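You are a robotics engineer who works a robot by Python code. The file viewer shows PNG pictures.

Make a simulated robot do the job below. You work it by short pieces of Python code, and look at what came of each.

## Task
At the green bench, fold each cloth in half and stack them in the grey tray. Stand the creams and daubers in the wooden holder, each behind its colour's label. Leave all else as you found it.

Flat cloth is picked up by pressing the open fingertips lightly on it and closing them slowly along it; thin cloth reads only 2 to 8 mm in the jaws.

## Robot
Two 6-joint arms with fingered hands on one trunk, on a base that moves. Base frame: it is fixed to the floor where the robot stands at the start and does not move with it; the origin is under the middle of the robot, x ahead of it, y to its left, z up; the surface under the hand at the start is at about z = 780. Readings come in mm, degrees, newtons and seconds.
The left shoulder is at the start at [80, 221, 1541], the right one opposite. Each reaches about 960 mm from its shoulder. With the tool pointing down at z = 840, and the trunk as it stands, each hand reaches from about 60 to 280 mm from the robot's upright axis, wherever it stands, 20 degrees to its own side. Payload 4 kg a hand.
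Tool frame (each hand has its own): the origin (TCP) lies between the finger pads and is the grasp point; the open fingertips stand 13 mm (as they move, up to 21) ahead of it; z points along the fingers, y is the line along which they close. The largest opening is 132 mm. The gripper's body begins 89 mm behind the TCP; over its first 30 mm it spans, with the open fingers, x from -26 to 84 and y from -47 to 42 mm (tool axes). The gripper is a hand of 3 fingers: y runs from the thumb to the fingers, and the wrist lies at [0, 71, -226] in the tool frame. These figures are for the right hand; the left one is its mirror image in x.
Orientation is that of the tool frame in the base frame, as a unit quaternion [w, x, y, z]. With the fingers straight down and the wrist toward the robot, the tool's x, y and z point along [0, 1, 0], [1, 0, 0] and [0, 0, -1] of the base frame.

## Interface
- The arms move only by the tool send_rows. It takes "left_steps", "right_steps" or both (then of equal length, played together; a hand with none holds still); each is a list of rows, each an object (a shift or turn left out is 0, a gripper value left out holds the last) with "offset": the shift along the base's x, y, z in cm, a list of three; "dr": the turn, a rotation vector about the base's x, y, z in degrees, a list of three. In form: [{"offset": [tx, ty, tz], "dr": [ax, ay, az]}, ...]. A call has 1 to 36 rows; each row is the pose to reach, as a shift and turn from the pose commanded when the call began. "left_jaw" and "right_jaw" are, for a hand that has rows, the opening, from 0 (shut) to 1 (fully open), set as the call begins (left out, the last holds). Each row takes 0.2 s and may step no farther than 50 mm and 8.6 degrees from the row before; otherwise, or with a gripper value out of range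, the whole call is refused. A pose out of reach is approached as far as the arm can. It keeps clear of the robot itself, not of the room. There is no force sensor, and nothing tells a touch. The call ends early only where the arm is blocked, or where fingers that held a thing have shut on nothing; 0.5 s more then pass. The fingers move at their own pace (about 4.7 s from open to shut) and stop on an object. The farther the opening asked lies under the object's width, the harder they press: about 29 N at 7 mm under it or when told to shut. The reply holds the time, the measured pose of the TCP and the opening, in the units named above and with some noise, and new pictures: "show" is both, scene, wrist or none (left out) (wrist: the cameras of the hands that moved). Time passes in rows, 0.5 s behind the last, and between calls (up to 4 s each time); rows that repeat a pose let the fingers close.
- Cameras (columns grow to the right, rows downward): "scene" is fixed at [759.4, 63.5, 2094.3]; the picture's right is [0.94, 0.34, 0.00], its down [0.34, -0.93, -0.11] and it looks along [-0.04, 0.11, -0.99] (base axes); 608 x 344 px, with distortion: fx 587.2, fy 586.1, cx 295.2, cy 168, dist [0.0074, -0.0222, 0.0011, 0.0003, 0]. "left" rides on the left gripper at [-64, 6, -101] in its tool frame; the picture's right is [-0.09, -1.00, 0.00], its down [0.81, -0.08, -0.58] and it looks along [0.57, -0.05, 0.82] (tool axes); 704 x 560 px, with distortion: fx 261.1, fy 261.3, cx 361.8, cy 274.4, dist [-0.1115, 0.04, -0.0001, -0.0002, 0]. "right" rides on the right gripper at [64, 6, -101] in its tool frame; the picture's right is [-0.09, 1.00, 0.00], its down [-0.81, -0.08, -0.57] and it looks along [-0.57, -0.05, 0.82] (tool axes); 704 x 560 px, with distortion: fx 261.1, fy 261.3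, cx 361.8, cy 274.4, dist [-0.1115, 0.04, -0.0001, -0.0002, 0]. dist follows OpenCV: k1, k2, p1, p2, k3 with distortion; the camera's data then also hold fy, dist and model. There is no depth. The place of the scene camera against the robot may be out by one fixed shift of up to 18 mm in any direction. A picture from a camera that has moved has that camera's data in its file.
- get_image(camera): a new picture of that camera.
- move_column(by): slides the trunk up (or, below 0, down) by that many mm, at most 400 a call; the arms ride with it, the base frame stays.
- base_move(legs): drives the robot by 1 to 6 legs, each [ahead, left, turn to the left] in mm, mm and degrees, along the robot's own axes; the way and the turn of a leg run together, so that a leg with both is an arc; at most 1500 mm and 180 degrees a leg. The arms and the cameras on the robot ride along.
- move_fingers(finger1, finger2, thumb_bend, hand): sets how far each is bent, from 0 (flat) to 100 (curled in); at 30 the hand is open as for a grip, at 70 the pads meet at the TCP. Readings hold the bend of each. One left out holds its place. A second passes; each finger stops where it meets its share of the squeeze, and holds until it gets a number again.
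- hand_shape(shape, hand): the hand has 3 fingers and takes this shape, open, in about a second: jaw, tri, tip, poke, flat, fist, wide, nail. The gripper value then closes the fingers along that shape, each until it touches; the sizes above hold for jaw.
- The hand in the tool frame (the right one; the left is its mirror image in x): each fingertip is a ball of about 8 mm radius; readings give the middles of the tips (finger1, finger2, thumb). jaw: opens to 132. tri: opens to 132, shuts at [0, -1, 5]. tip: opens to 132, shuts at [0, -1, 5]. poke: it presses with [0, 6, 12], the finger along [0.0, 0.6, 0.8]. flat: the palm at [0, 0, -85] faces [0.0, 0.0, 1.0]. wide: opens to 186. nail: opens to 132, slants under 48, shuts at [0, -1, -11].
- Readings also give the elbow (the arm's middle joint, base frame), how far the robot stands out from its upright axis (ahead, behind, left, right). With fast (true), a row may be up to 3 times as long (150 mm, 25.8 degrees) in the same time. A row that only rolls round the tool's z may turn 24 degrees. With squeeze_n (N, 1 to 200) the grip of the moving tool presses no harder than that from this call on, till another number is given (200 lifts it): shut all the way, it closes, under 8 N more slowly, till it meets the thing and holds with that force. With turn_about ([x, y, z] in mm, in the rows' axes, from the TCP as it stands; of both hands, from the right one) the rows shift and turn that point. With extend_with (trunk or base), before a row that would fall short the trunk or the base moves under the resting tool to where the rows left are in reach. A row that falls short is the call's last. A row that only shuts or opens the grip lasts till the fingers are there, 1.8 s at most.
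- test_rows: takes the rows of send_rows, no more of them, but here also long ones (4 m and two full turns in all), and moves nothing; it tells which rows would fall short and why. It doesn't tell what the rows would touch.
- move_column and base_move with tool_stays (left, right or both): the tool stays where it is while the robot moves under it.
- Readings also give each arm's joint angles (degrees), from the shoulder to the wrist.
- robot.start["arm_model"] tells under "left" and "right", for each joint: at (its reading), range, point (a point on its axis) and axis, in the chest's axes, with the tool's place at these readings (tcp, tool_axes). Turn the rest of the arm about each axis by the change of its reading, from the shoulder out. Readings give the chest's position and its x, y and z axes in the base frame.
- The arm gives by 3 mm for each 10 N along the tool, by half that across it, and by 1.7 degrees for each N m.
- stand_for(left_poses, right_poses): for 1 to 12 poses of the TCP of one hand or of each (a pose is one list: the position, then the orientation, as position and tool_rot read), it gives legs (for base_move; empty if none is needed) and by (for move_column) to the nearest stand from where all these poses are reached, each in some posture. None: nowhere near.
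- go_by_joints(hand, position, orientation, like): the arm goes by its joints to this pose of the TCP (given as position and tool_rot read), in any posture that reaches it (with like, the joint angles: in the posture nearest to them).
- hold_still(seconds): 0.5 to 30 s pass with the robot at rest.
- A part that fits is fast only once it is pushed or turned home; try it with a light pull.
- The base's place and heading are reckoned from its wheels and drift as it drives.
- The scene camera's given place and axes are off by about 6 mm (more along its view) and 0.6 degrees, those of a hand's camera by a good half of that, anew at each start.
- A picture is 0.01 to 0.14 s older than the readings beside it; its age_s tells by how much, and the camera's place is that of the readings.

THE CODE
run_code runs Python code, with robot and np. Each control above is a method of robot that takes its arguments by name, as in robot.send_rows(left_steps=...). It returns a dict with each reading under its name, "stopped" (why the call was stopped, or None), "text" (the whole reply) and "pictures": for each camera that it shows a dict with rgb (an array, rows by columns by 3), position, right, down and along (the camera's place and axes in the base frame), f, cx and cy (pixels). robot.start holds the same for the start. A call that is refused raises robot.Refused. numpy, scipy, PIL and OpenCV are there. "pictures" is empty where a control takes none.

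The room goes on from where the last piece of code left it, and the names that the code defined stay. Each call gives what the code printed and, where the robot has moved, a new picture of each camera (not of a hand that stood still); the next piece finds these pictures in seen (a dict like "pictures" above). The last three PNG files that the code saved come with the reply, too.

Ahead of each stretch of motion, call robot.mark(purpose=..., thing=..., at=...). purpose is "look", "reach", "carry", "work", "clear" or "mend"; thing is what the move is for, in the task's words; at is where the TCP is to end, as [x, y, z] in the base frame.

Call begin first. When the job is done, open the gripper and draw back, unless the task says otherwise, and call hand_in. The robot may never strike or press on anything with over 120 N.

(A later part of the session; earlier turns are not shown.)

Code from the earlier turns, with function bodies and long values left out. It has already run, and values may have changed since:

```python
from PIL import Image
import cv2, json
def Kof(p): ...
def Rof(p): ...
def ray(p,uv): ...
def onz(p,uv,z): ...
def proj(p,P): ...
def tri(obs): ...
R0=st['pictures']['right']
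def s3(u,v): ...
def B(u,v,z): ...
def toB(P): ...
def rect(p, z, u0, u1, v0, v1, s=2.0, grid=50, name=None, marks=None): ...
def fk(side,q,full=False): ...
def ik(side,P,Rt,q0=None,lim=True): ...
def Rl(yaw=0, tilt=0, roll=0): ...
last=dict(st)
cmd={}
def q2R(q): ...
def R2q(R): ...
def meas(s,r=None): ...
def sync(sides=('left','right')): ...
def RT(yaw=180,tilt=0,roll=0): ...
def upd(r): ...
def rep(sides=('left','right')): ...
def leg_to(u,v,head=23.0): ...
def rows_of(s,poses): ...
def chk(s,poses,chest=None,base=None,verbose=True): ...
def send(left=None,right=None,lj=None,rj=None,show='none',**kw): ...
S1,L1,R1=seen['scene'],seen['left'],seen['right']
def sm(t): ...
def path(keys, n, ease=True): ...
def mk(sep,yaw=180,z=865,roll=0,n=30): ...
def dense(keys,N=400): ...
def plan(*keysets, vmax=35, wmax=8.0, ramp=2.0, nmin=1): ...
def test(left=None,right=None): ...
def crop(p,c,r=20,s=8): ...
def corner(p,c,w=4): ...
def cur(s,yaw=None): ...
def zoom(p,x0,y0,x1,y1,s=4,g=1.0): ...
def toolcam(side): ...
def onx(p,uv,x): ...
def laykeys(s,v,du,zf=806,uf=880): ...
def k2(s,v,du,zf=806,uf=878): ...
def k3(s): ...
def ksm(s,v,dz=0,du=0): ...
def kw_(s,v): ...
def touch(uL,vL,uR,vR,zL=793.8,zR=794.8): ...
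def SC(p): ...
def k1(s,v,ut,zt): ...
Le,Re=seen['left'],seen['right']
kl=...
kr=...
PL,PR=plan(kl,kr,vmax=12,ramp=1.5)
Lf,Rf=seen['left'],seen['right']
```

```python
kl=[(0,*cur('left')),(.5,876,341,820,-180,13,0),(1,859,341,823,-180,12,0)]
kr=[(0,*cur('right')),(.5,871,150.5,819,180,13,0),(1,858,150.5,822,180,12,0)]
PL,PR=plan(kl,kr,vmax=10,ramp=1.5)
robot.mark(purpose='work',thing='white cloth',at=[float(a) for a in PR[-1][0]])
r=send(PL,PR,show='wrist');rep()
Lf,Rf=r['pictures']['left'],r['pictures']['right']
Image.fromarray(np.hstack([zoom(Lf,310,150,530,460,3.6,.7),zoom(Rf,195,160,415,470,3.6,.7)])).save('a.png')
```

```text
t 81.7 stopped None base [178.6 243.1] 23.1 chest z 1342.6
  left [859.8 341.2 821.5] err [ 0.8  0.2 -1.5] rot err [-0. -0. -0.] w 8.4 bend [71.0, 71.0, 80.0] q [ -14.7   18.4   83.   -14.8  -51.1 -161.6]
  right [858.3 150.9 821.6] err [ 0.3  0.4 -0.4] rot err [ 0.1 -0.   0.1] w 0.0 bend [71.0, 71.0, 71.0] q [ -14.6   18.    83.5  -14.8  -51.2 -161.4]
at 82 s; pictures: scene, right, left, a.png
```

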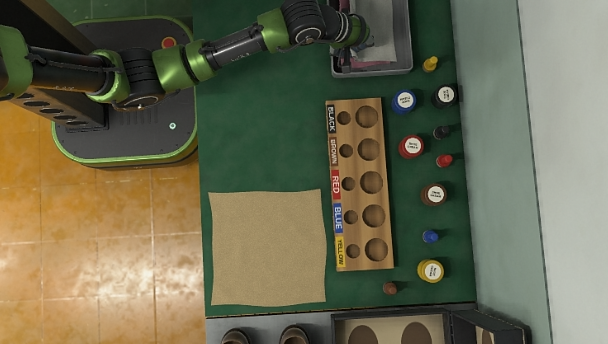

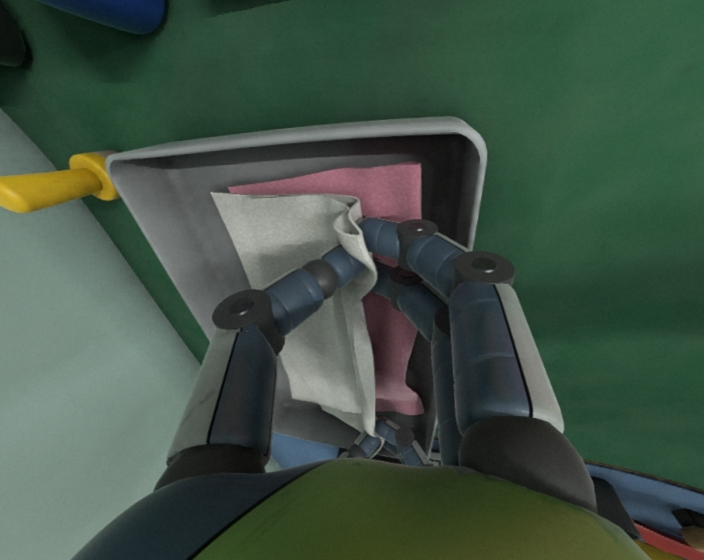

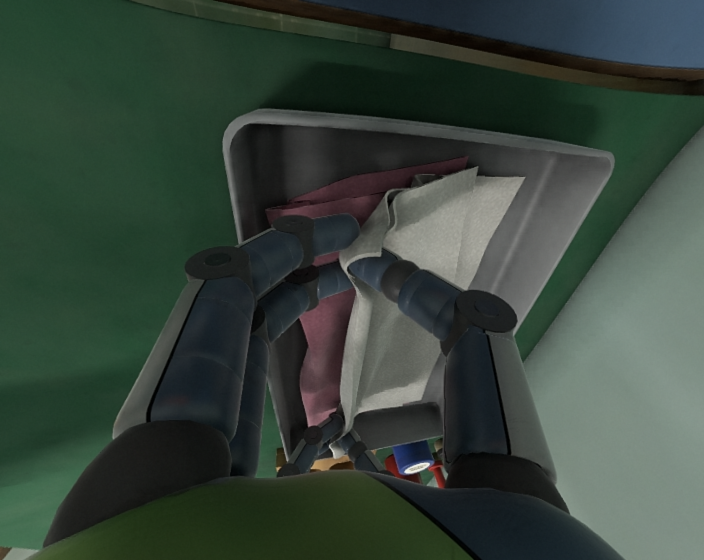

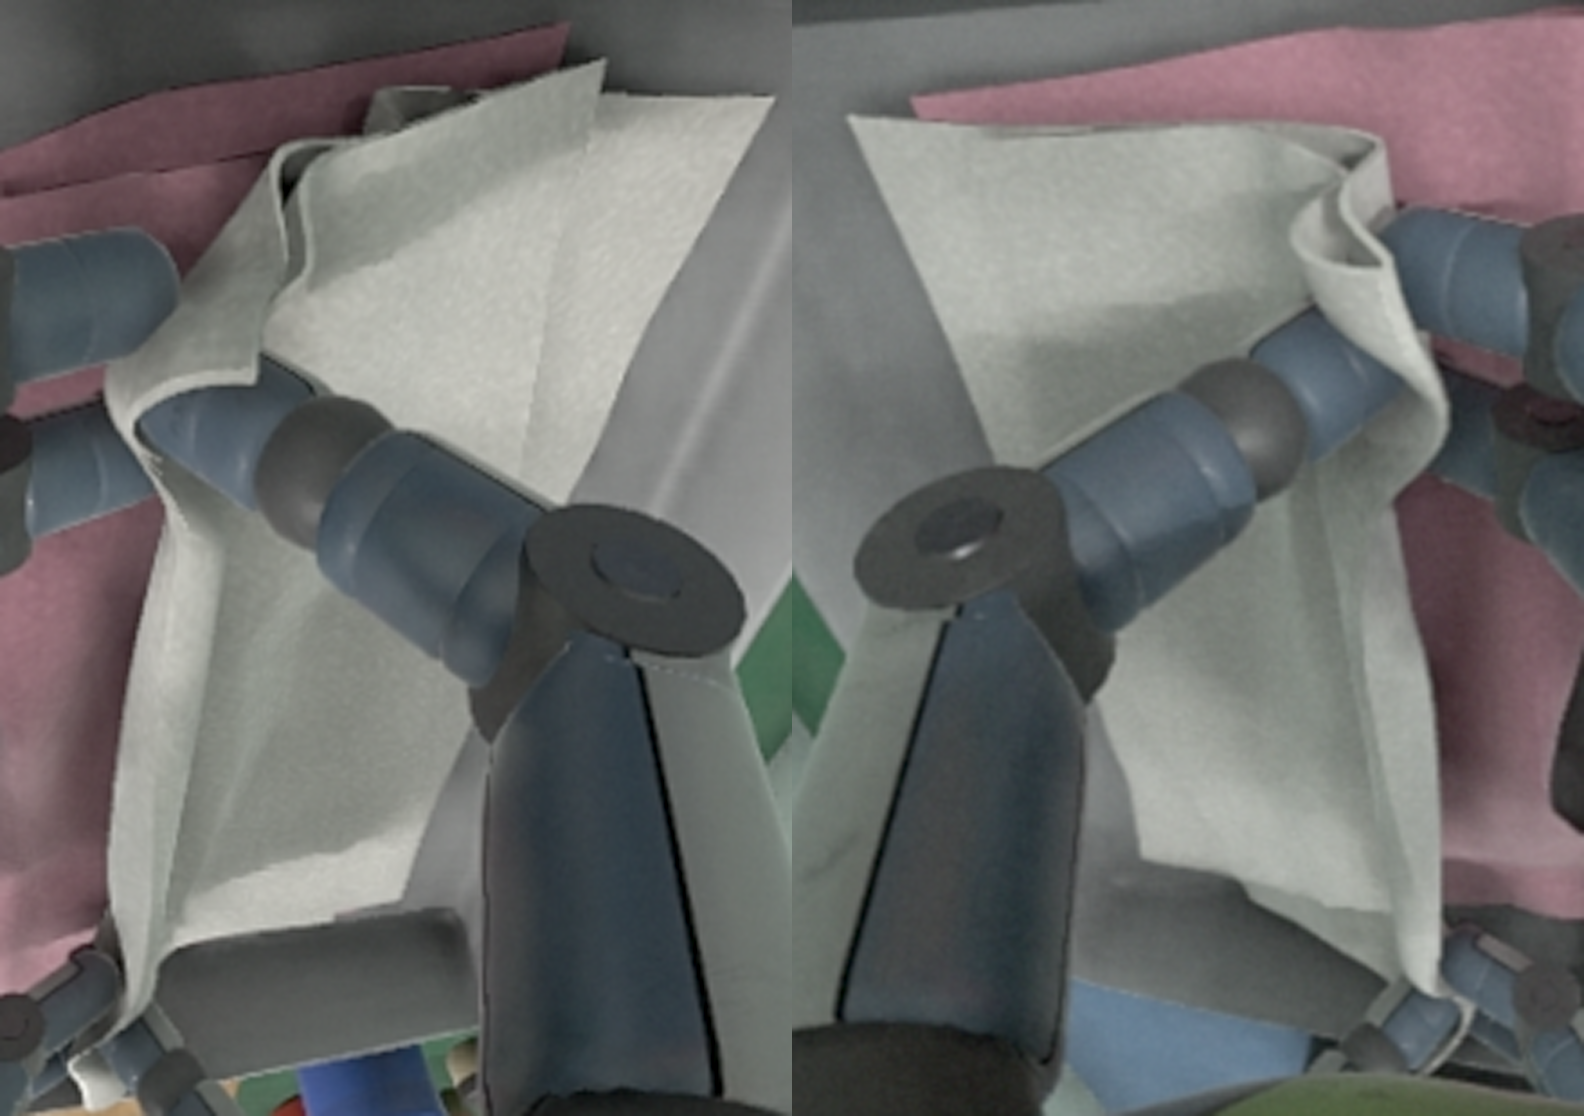

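```python
robot.mark(purpose='clear',thing='white cloth',at=[float(a) for a in B(885,155,872)])
def k3(s,v):
    c=np.array(cur(s))
    return [(0,*c),(.4,*(c+[-4,0,18,0,-1,0])),(.7,*(c+[0,0,42,0,-4,0])),(1,c[0]+28,v,876,c[3],4,0)]
PL,PR=plan(k3('left',341),k3('right',158),vmax=16,ramp=1.5)
PL=[cmd['left']]*4+PL;PR=[cmd['right']]*4+PR
r=send(PL,PR,lj=28/132,rj=28/132,show='wrist');rep()
Lg,Rg=r['pictures']['left'],r['pictures']['right']
a=rect(Rg,790,790,1010,80,420,2.4,grid=20);b=rect(Lg,790,790,1010,80,420,2.4,grid=20)
Image.fromarray(np.hstack([b,a])).save('b.png')
Image.fromarray(np.hstack([zoom(Lg,260,120,480,430,3.6,.7),zoom(Rg,235,130,455,440,3.6,.7)])).save('a.png')
```

```text
t 85.2 stopped None base [178.6 243.1] 23.1 chest z 1342.6
  left [887.6 340.9 874.8] err [ 0.6 -0.1 -1.2] rot err [ 0.1 -0.2 -0.1] w 26.6 bend [61.0, 61.0, 62.0] q [ -13.3   28.8   78.3  -10.3  -63.9 -166. ]
  right [886.2 158.1 875.6] err [ 0.2  0.1 -0.4] rot err [ 0.2 -0.1 -0.1] w 28.3 bend [62.0, 61.0, 61.0] q [ -13.8   28.8   78.5  -10.6  -64.2 -165.1]
at 85 s; pictures: scene, right, left, b.png, a.png
```

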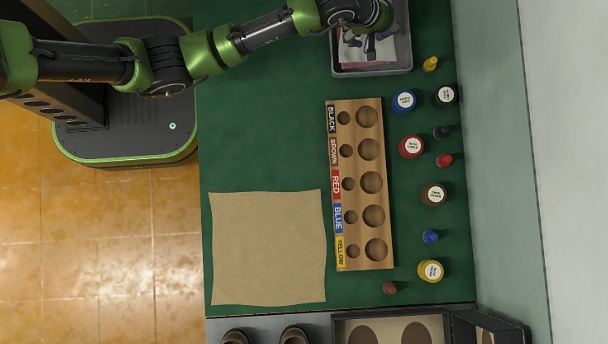

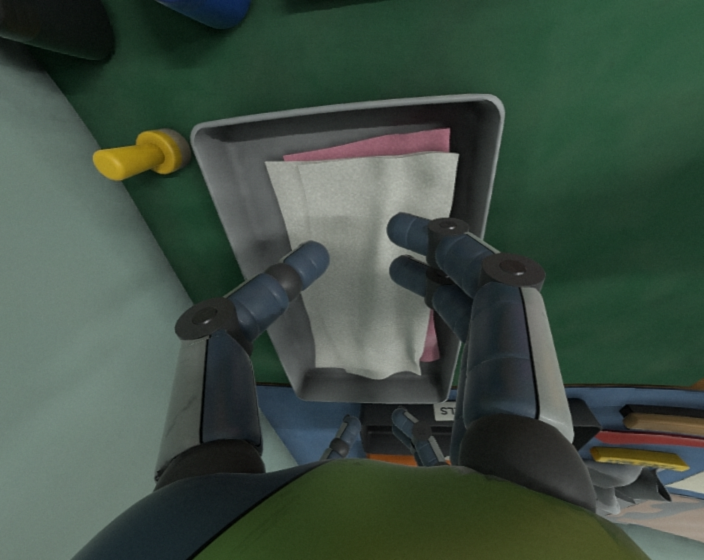

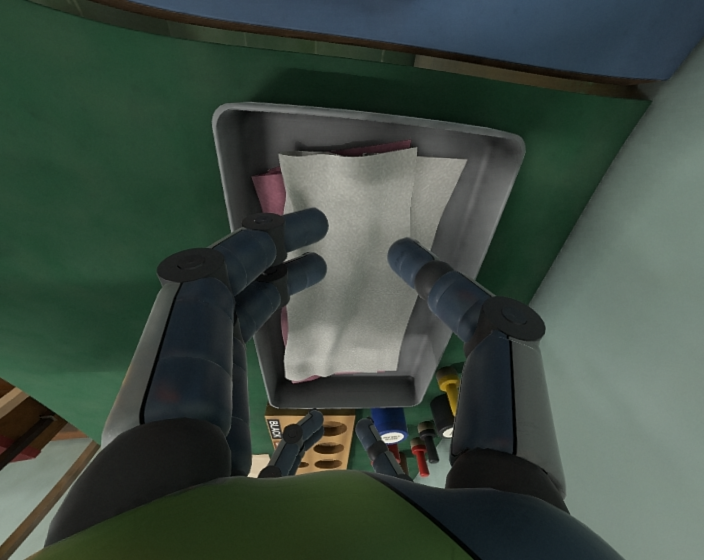

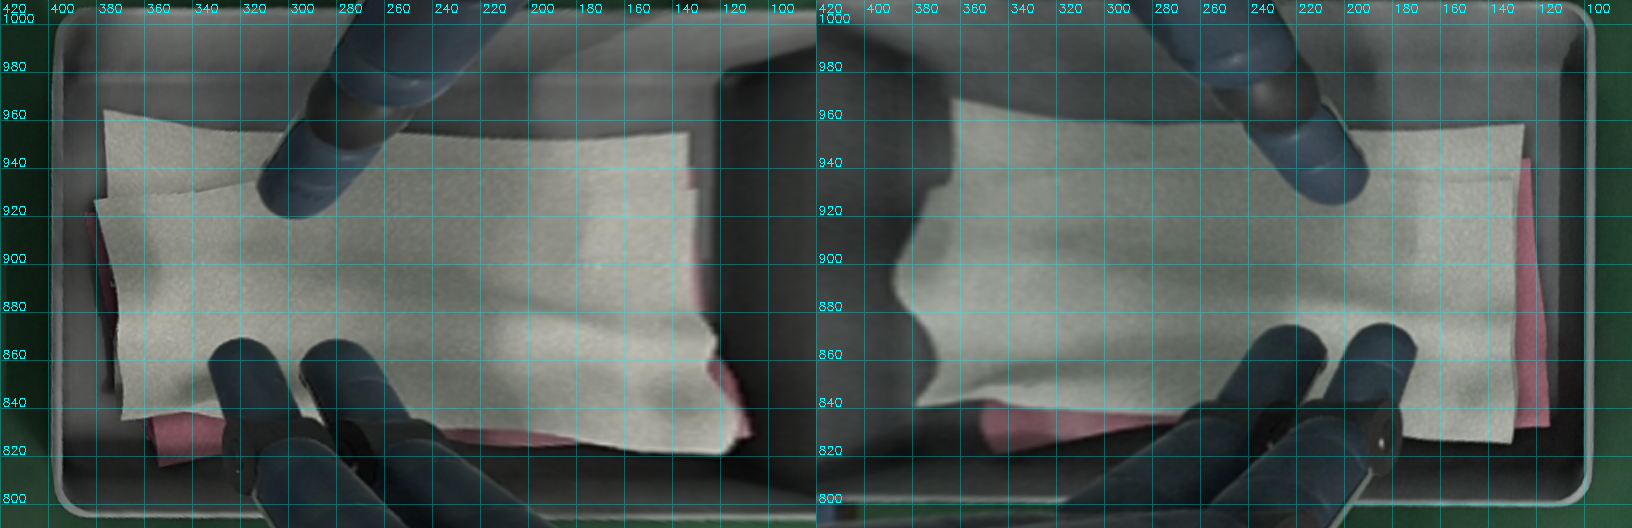

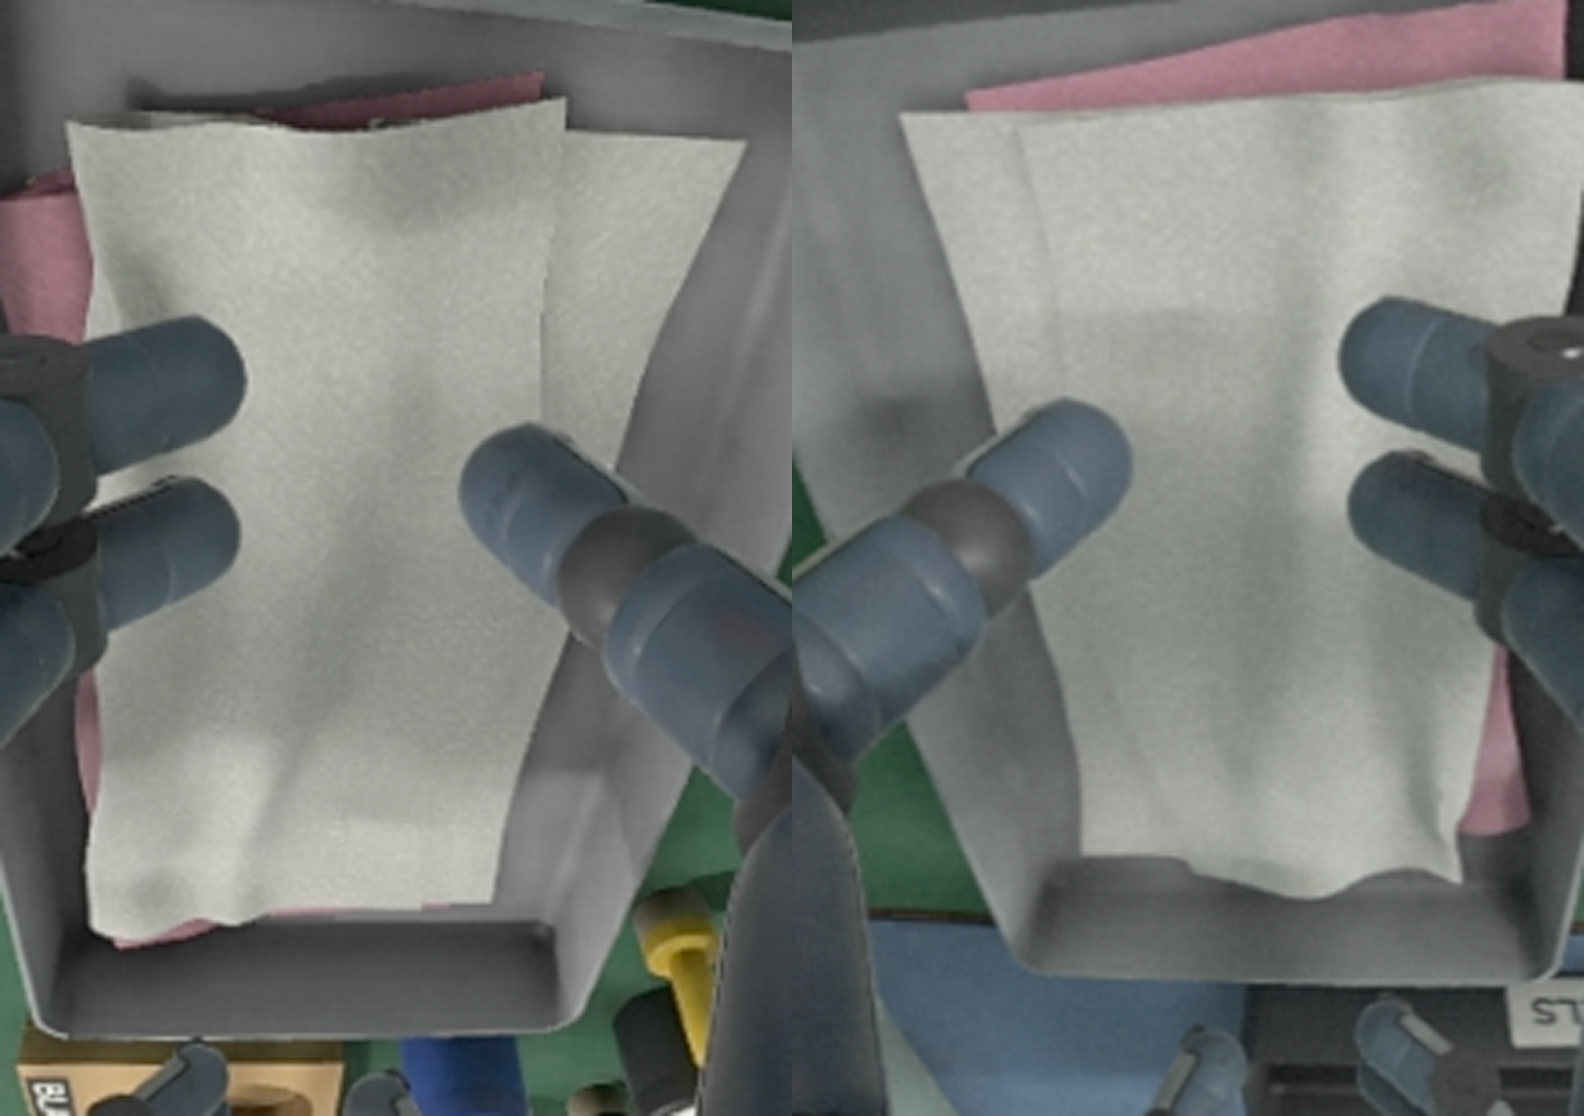

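```python
def zl(x,y): return (260+(x+.5)/3.6-.5,120+(y+.5)/3.6-.5)
def zr(x,y): return (235+(x-792+.5)/3.6-.5,130+(y+.5)/3.6-.5)
for nm,a,b in (('botL',zl(745,141),zr(1081,857)),('botR',zl(495,903),zr(900,113)),('topL',zl(566,98),zr(1190,862)),('topR',zl(421,907),zr(1018,124)),('foldL',zl(66,121),zr(1462,882)),('humpL',zl(330,135),zr(1315,897))):
    X,e=tri([(Lg,a),(Rg,b)]);print(nm,toB(X),np.round(e,1))
```

```text
botL [971.2 375.6 781.4] [2.6 2.6]
botR [959.5 125.8 785.4] [0.7 0.7]
topL [932.3 379.7 780.4] [2.5 2.5]
topR [933.3 129.5 789.3] [1.7 1.7]
foldL [838.8 370.9 795.3] [2.5 2.5]
humpL [886.4 372.1 799.3] [3.3 3.3]
at 85 s; pictures: none, as the robot has not moved
```

```python
robot.mark(purpose='mend',thing='white cloth',at=[float(a) for a in B(922,150,802)])
PL,PR=plan([(0,*cur('left')),(.5,920,351,840,-180,-5,0),(1,924,352,805,-180,-6,0)],[(0,*cur('right')),(.5,918,151,840,180,-5,0),(1,922,150,806.5,180,-6,0)],vmax=18,ramp=1.5)
PL+= [(B(924,352,z),RT(-180,-6)) for z in (802,800.4)];PR+=[(B(922,150,z),RT(180,-6)) for z in (803.5,802)]
chk('left',PL);chk('right',PR)
if test(PL,PR):
    r=send(PL,PR,lj=44/132,rj=44/132);rep();print(last['left_fingertips'],last['right_fingertips'])
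```

```text
left n 9 maxstep 15.2 3.1 ikerr 0.0 qmin [ -12.7   30.6   39.1   -9.5  -63.6 -167.7] qmax [ -10.5   45.1   74.9   -7.   -50.8 -166.4] end [ -10.5   45.1   39.1   -7.4  -50.8 -166.6]
right n 9 maxstep 14.8 3.1 ikerr 0.0 qmin [ -13.6   30.7   39.7  -10.4  -63.8 -166.2] qmax [ -11.5   44.9   74.8   -7.9  -51.5 -165.1] end [ -11.5   44.9   39.7   -8.3  -51.5 -165.1]
t 87.9 stopped None base [178.6 243.1] 23.1 chest z 1342.7
  left [925.9 351.4 801.7] err [ 1.9 -0.6  1.3] rot err [-0.  -0.5  0. ] w 43.8 bend [57.0, 57.0, 57.0] q [ -10.7   43.8   41.8   -7.7  -51.7 -166.4]
  right [923.1 150.  803.4] err [1.1 0.  1.4] rot err [ 0.1 -0.6  0. ] w 44.1 bend [57.0, 57.0, 56.0] q [ -11.5   43.2   43.3   -8.2  -52.6 -165.5]
[[-12.0, 29.4, 6.0], [11.5, 30.5, 5.1], [0.1, -30.1, 4.1]] [[12.2, 30.6, 5.1], [-11.9, 29.8, 4.7], [-0.3, -31.0, 4.7]]
at 88 s; pictures: scene, right, left
```

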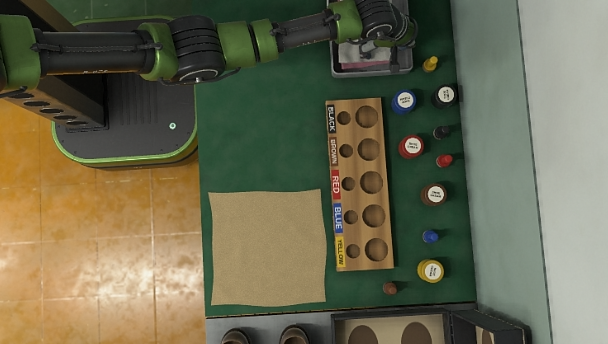

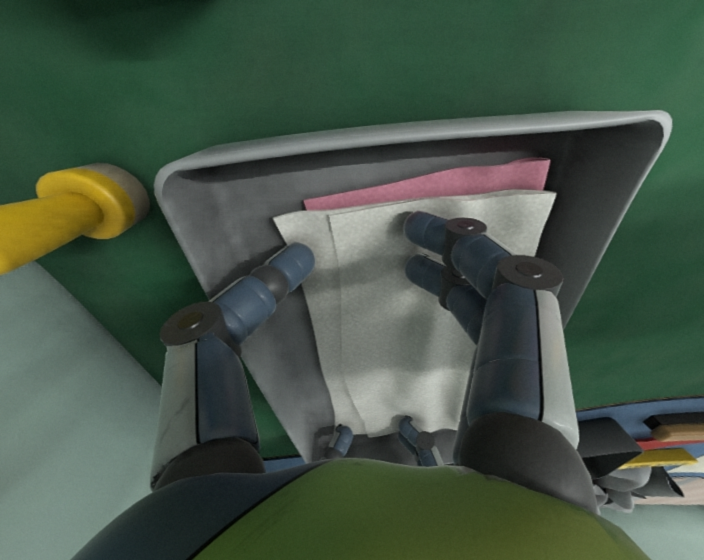

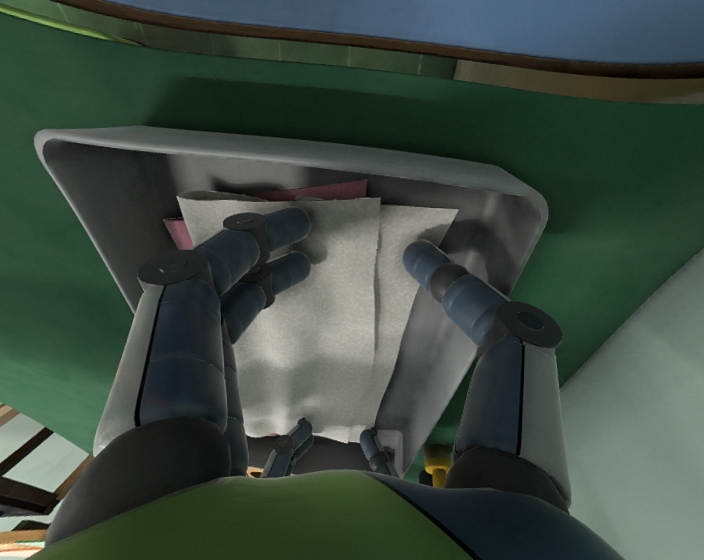

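```python
r=upd(robot.move_fingers(finger1=72,finger2=72,hand='left'));rep(['left']);print(last['left_fingertips'])
Lh=robot.get_image(camera='left')['pictures']['left']
Image.fromarray(zoom(Lh,150,150,500,450,3,.7)).save('a.png')
```

```text
t 88.9 stopped None base [178.6 243.1] 23.1 chest z 1342.6
  left [926.  351.5 801.4] err [ 2.  -0.5  1. ] rot err [-0.  -0.5  0. ] w 22.0 bend [72.0, 72.0, 56.0] q [ -10.7   43.9   41.7   -7.7  -51.6 -166.4]
[[-12.0, 5.1, 2.9], [12.1, 5.1, 2.7], [-0.3, -30.8, 3.3]]
at 89 s; pictures: scene, left, a.png
```

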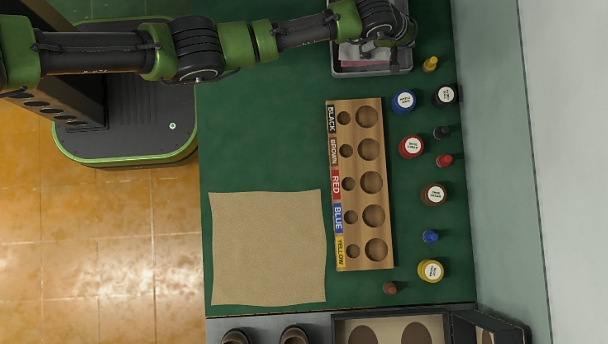

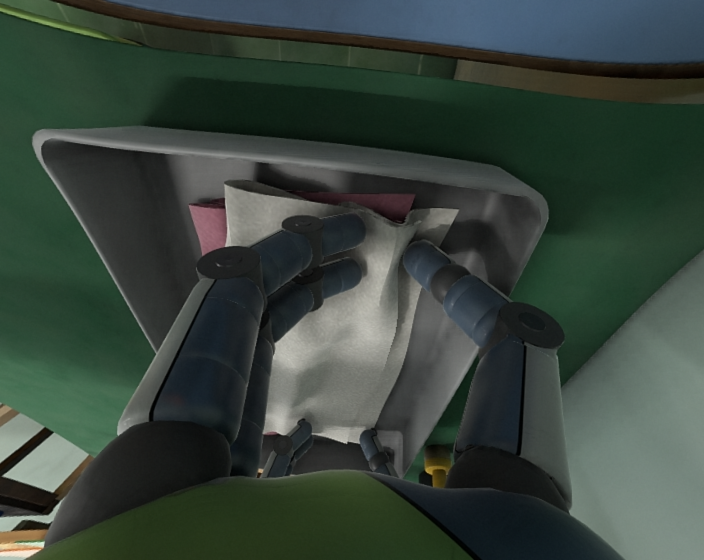

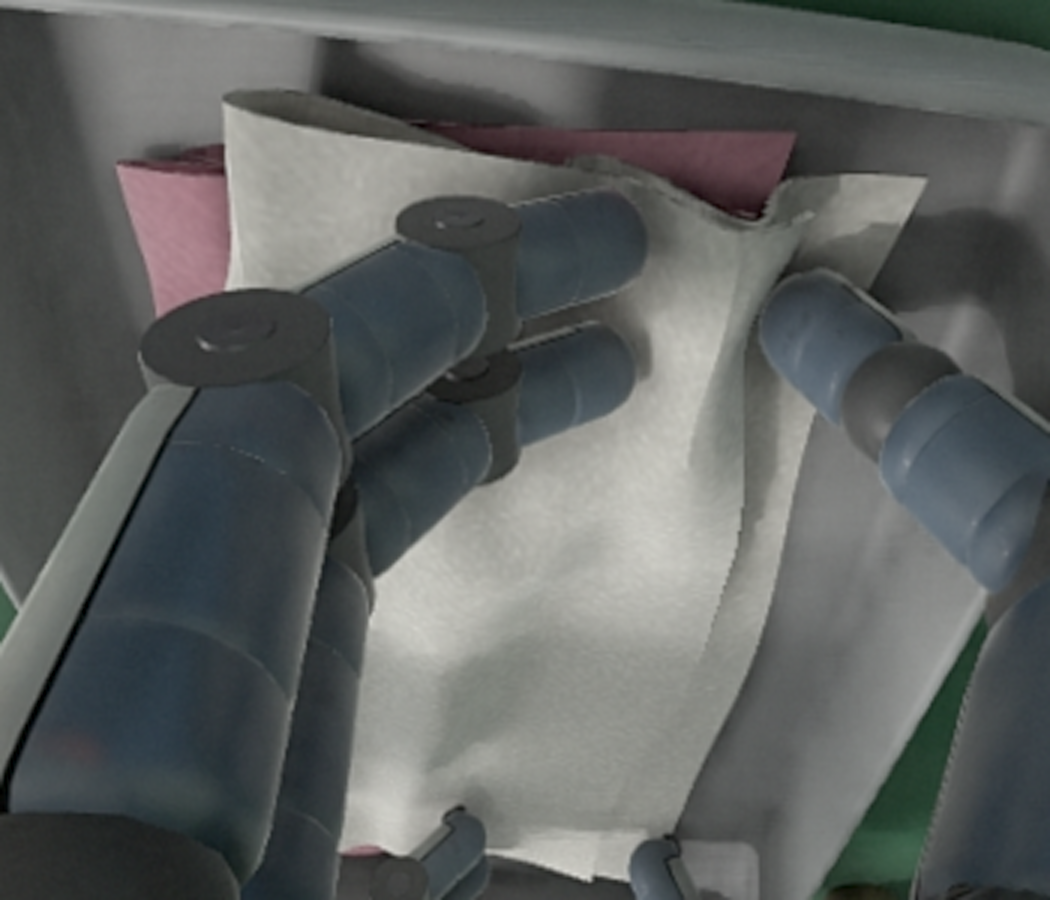

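```python
r=upd(robot.move_fingers(finger1=59,finger2=59,hand='left'));print(last['left_fingertips'])
PL=[(B(u,352,z),RT(-180,t)) for u,z,t in ((924,807,-6),(926,812,-7),(932,813,-8),(935,812,-8))]
PR=[(B(u,150,z),RT(180,t)) for u,z,t in ((922,808,-6),(925,813,-5),(932,814,-4),(935,813,-4))]
r=send(PL,PR,lj=21/132,rj=14/132,show='wrist');rep()
Lg,Rg=r['pictures']['left'],r['pictures']['right']
a=rect(Rg,788,790,1010,80,420,2.4,grid=20);b=rect(Lg,788,790,1010,80,420,2.4,grid=20)
Image.fromarray(np.hstack([b,a])).save('b.png')
```

```text
[[-12.3, 26.5, 4.8], [11.9, 26.9, 4.4], [-0.3, -30.8, 3.3]]
t 92.0 stopped None base [178.6 243.1] 23.1 chest z 1342.6
  left [936.3 351.5 811. ] err [ 1.3 -0.5 -1. ] rot err [ 0.2 -0.2  0.1] w 21.7 bend [64.0, 64.0, 64.0] q [ -10.5   49.2   33.7   -7.3  -51.2 -166.7]
  right [935.8 150.3 812.6] err [ 0.8  0.3 -0.4] rot err [-0.  -0.  -0.1] w 13.6 bend [66.0, 66.0, 66.0] q [ -11.4   44.4   42.6   -8.6  -51.6 -165.3]
at 92 s; pictures: scene, right, left, b.png
```

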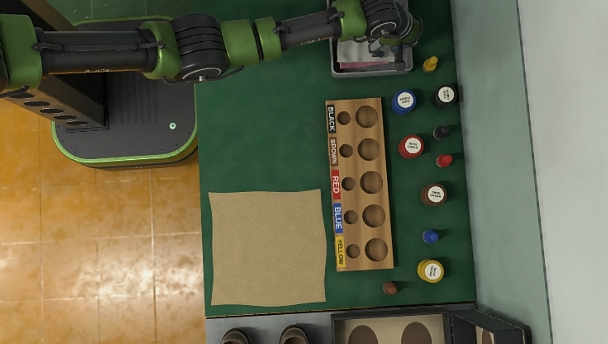

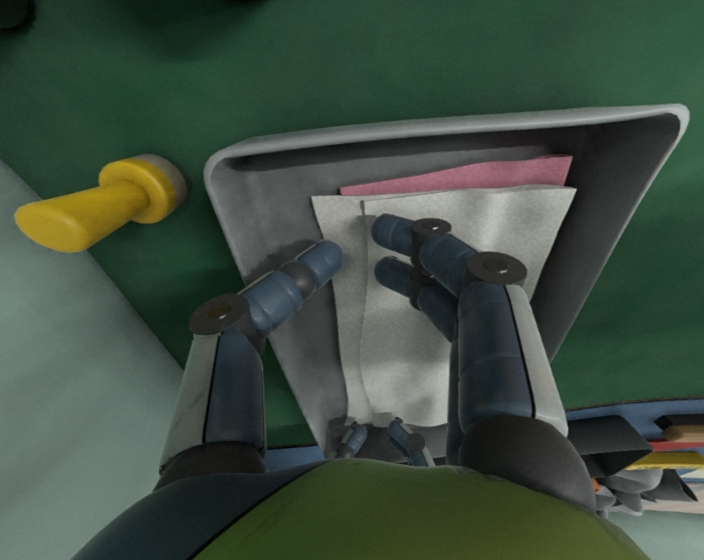

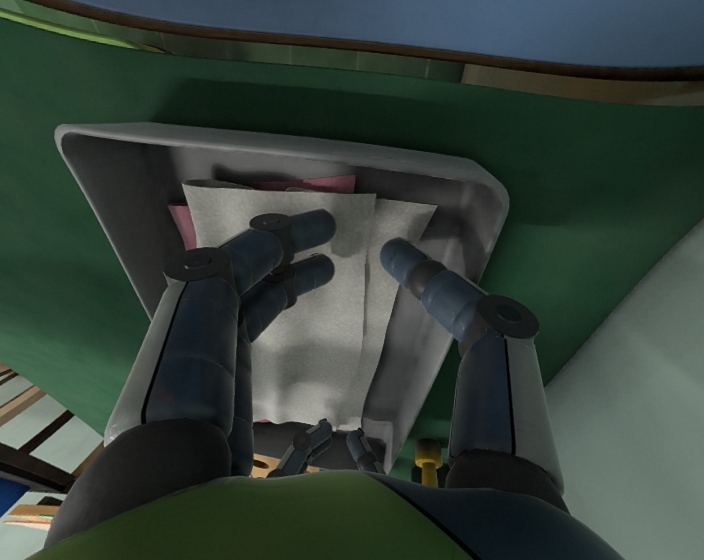

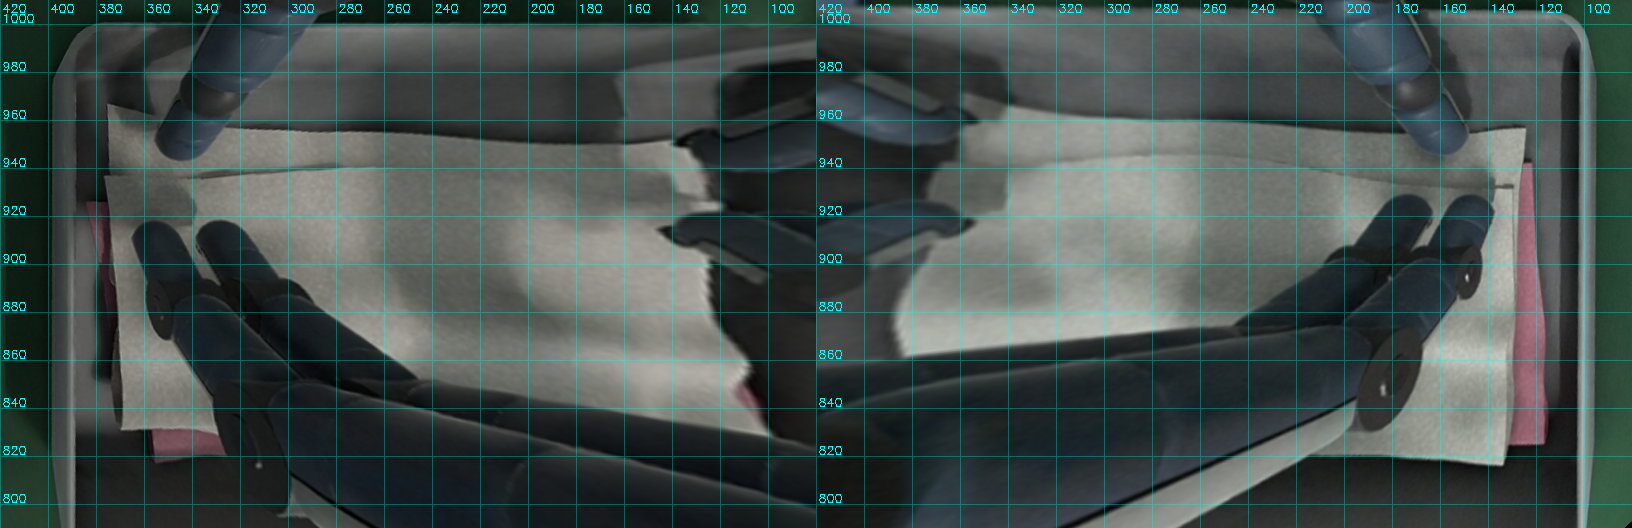

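```python
PL=[(B(935.5,354,z),RT(-180,-8)) for z in (807,803.5,801.6)]
PR=[(B(933.5,148,z),RT(180,t)) for z,t in ((808,-7),(804,-10),(802.2,-10))]
if test(PL,PR):
    r=send(PL,PR);rep()
    r=upd(robot.move_fingers(finger1=72,finger2=72,hand='left'))
    r=upd(robot.move_fingers(finger1=73,finger2=73,hand='right'));rep();print(last['left_fingertips'],last['right_fingertips'])
    Lh=robot.get_image(camera='left')['pictures']['left'];Rh=robot.get_image(camera='right')['pictures']['right']
    Image.fromarray(np.hstack([zoom(Lh,170,160,470,450,2.8,.7),zoom(Rh,290,160,590,450,2.8,.7)])).save('a.png')
```

```text
t 93.4 stopped None base [178.6 243.1] 23.1 chest z 1343.0
  left [936.5 353.7 802.1] err [ 1.  -0.3  0.5] rot err [ 0.1 -0.5  0.1] w 21.3 bend [64.0, 64.0, 64.0] q [ -10.3   50.5   29.4   -7.6  -47.9 -166.4]
  right [937.1 148.8 802.6] err [3.6 0.8 0.4] rot err [-0.3 -0.6  0.2] w 12.9 bend [66.0, 66.0, 66.0] q [ -10.9   58.2   14.2   -8.6  -42.5 -164.4]
t 95.2 stopped None base [178.6 243.1] 23.1 chest z 1343.0
  left [936.7 353.7 802.1] err [ 1.2 -0.3  0.5] rot err [ 0.2 -0.6  0.1] w 10.5 bend [72.0, 72.0, 64.0] q [ -10.3   50.6   29.3   -7.6  -47.8 -166.3]
  right [936.8 148.8 802.6] err [3.3 0.8 0.4] rot err [-0.4 -0.5  0.2] w 6.6 bend [73.0, 73.0, 66.0] q [ -10.9   58.3   14.    -8.6  -42.5 -164.4]
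[[-11.8, 4.1, 2.7], [12.7, 4.2, 3.5], [0.2, -18.1, 3.6]] [[12.7, 2.8, 2.3], [-12.9, 1.6, 2.0], [-0.3, -15.0, 5.2]]
at 95 s; pictures: scene, right, left, a.png
```

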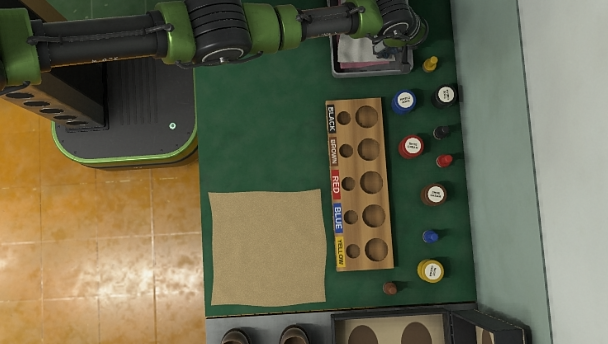

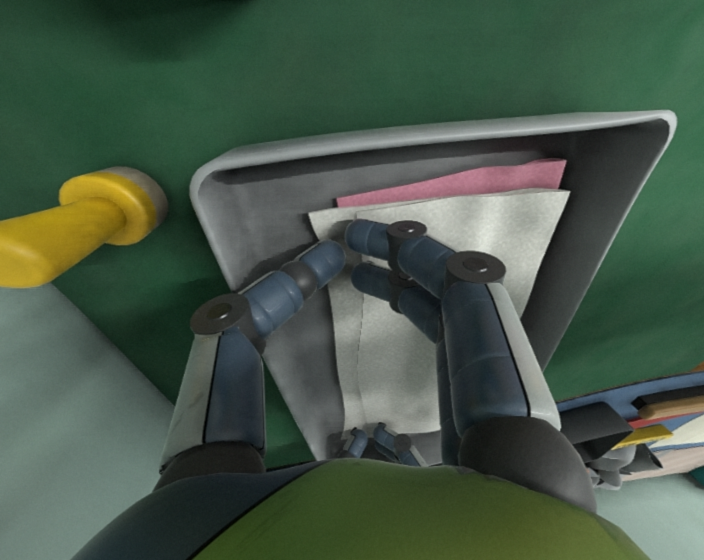

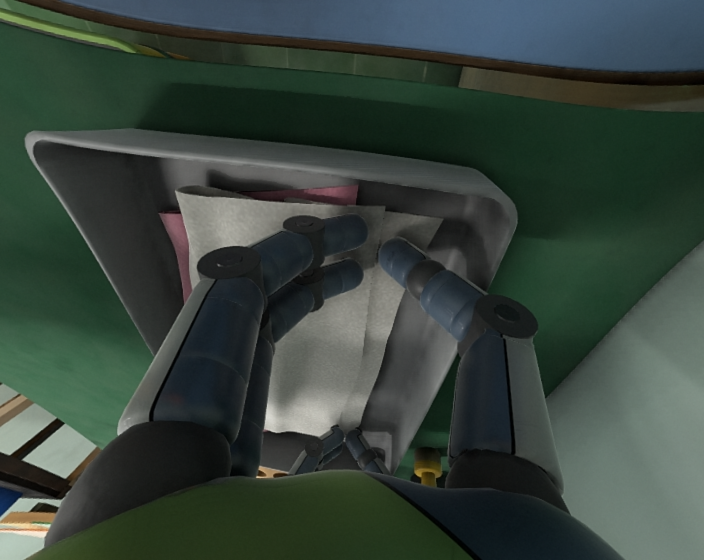

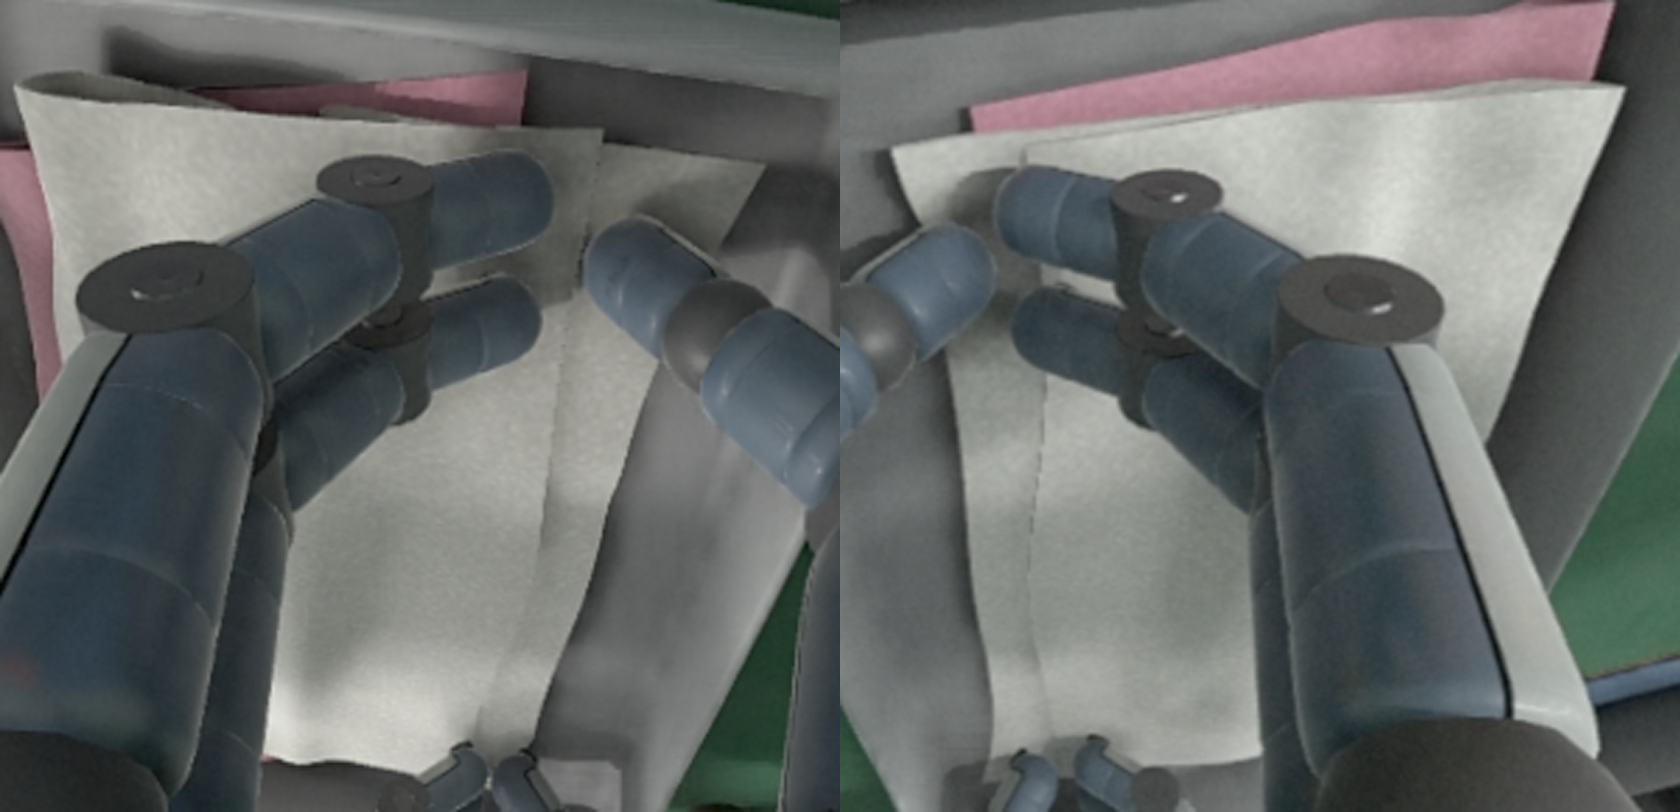

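```python
def zz(x,y,x0): return (x0+(x+.5)/2.8-.5,160+(y+.5)/2.8-.5)
print('left top',toB(onz(Lh,zz(604,129,170),789)),'bot',toB(onz(Lh,zz(766,164,170),786)),'fold',toB(onz(Lh,zz(15,85,170),797)),'pink',toB(onz(Lh,zz(527,71,170),786)))
print('right top',toB(onz(Rh,zz(1027-840,149,290),790)),'bot',toB(onz(Rh,zz(890-840,148,290),787)),'fold',toB(onz(Rh,zz(1625-840,88,290),795)),'pink',toB(onz(Rh,zz(969-840,107,290),788)))
```

```text
left top [943.2 377.2 789. ] bot [970.6 374.3 786. ] fold [843.9 375.2 797. ] pink [929.5 384.  786. ]
right top [935.7 129.7 790. ] bot [957.8 127.1 787. ] fold [825.2 131.2 795. ] pink [944.1 122.  788. ]
at 95 s; pictures: none, as the robot has not moved
```

```python
Image.fromarray(zoom(S1,195,290,375,344,8,.7)).save('a.png')
Image.fromarray(np.hstack([zoom(R1,235,380,415,470,5,.6),cv2.resize(zoom(R0,470,180,704,440,2,.6),(405,450))])).save('b.png')
Image.fromarray(zoom(R0,460,160,704,460,4,.55)).save('c.png')
print(toB(R1['position']),toB(R0['position']))
```

```text
[ 738.3  -42.9 1000.4] [ 502.6 -258.1 1001.1]
at 95 s; pictures: a.png, b.png, c.png
```

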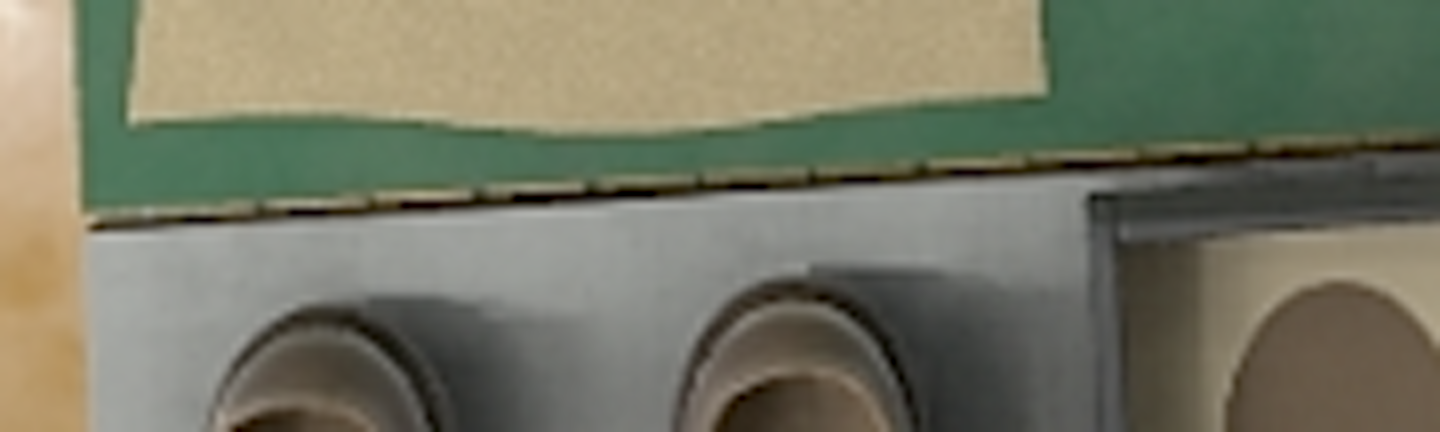

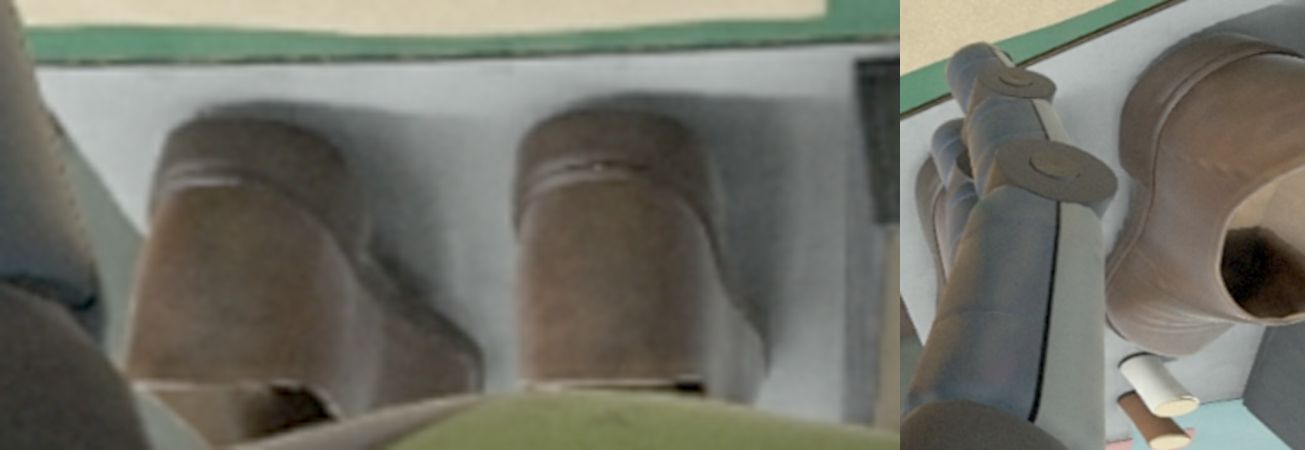

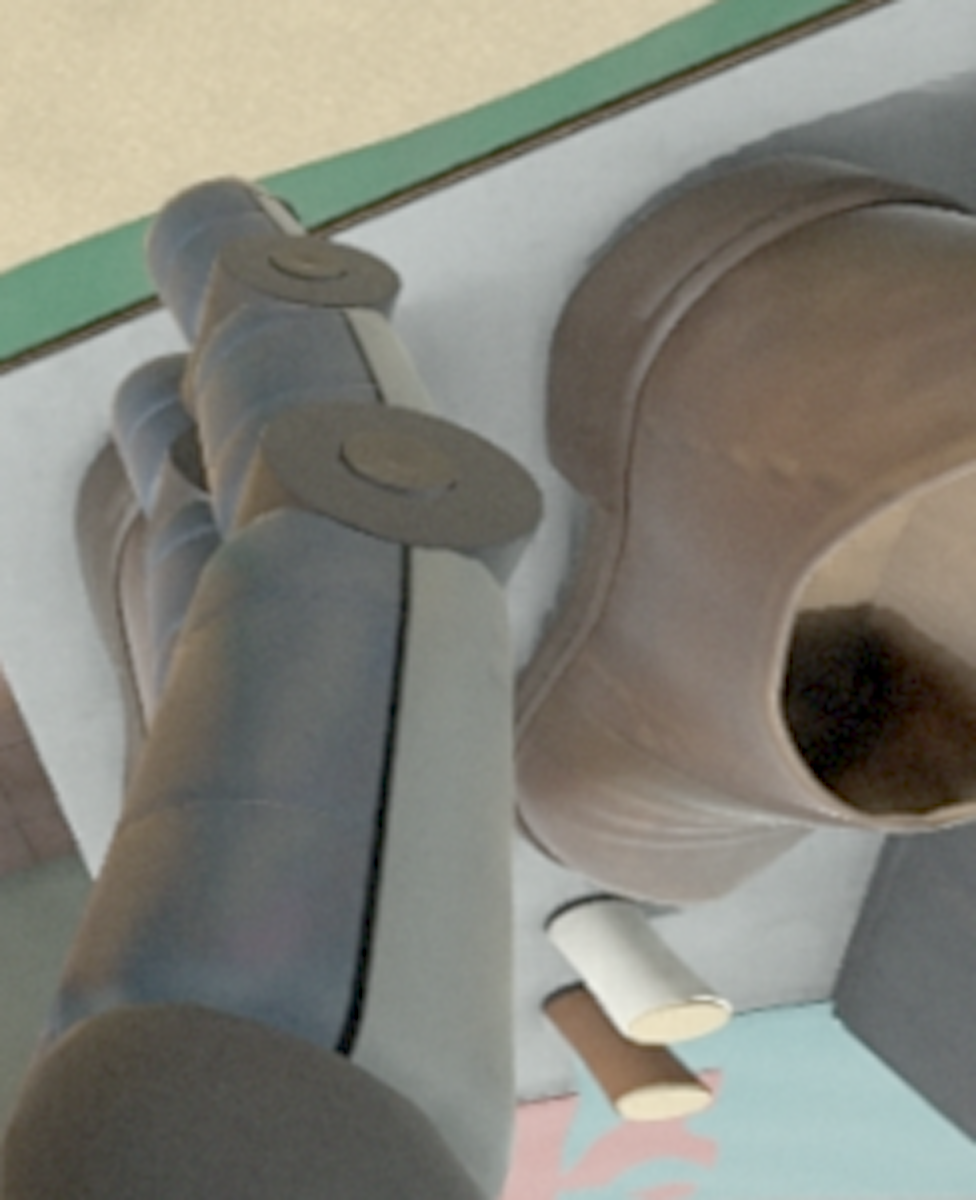

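```python
for nm,a,b in (('far boot collar',(195+800/8,290+374/8),(235+610/5,380+383/5)),('near boot collar',(195+295/8,290+406/8),(235+200/5,380+385/5))):
    X,e=tri([(SC(S1),a),(R1,b)]);print(nm,toB(X),np.round(e,1))
print(toB(onz(SC(S1),(195+800/8,290+282/8),790)),toB(onz(SC(S1),(195+335/8,290+308/8),790)))
```

```text
far boot collar [ 693.  -457.5  861.2] [1.9 1.9]
near boot collar [ 566.9 -459.6  858.6] [1.7 1.7]
[ 695.5 -445.5  790. ] [ 569.4 -445.4  790. ]
at 95 s; pictures: none, as the robot has not moved
```

```python
robot.mark(purpose='reach',thing='tan cloth',at=[float(a) for a in B(622,-372,795)])
def kw_(s,v):
    y=180 if s=='right' else -180;c=np.array(cur(s))
    return [(0,*c),(.15,c[0]-4,c[1],830,y,c[4]+3,0),(.35,c[0]-50,c[1]*.85+v*.15,868,y,0,0),(.8,700,v,872,y,-1,0),(1,625,v,865,y,-1,0)]
PL,PR=plan(kw_('left',243+72),kw_('right',243-120),vmax=38,ramp=2)
chk('left',PL);chk('right',PR)
if test(PL,PR):
    r=send(PL[:2],PR[:2]) if False else None
    r=send(PL,PR,lj=64/132,rj=64/132,show='both');rep()
    Lt,Rt_,St=r['pictures']['left'],r['pictures']['right'],r['pictures']['scene']
    Image.fromarray(zoom(St,320,0,430,90,8,.7)).save('c.png')
    lg=leg_to(180,-250);print(lg)
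    r=upd(robot.base_move(legs=[lg]));sync();rep()
```

```text
left n 12 maxstep 35.6 3.4 ikerr 0.0 qmin [ -26.7   -3.5   31.   -16.5  -82.1 -167.7] qmax [ -10.1   50.2  121.1   -7.1  -49.  -156.4] end [ -26.7   -3.5  121.1  -16.5  -82.1 -156.4]
right n 12 maxstep 35.5 4.7 ikerr 0.0 qmin [ -18.3   -6.5   22.9  -11.6  -80.7 -167.6] qmax [ -10.9   54.5  124.2   -7.5  -47.4 -163.6] end [ -18.3   -6.5  124.2  -11.6  -80.4 -163.6]
t 99.0 stopped None base [178.6 243.1] 23.1 chest z 1342.4
  left [625.7 314.7 863.9] err [ 0.7 -0.3 -1.1] rot err [ 0.2 -0.2 -0. ] w 63.7 bend [51.0, 51.0, 50.0] q [ -27.2   -3.8  121.5  -16.9  -82.  -156. ]
  right [625.  123.  864.5] err [ 0.  -0.  -0.5] rot err [-0.1 -0.1 -0.2] w 64.0 bend [51.0, 51.0, 50.0] q [ -18.3   -7.1  124.9  -11.7  -80.3 -163.4]
[1.007108048527134, -493.05256335910906, -0.10000000000000142]
t 102.0 stopped None base [ 181.9 -237.4] 22.7 chest z 1342.4
  left [ 627.4 -172.   863.6] err [0. 0. 0.] rot err [0. 0. 0.] w 63.7 bend [51.0, 51.0, 50.0] q [ -27.2   -3.8  121.5  -16.9  -82.  -156. ]
  right [ 625.2 -363.8  864.7] err [0. 0. 0.] rot err [0. 0. 0.] w 64.0 bend [51.0, 51.0, 50.0] q [ -18.3   -7.1  124.9  -11.7  -80.3 -163.4]
at 102 s; pictures: scene, right, left, c.png
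```

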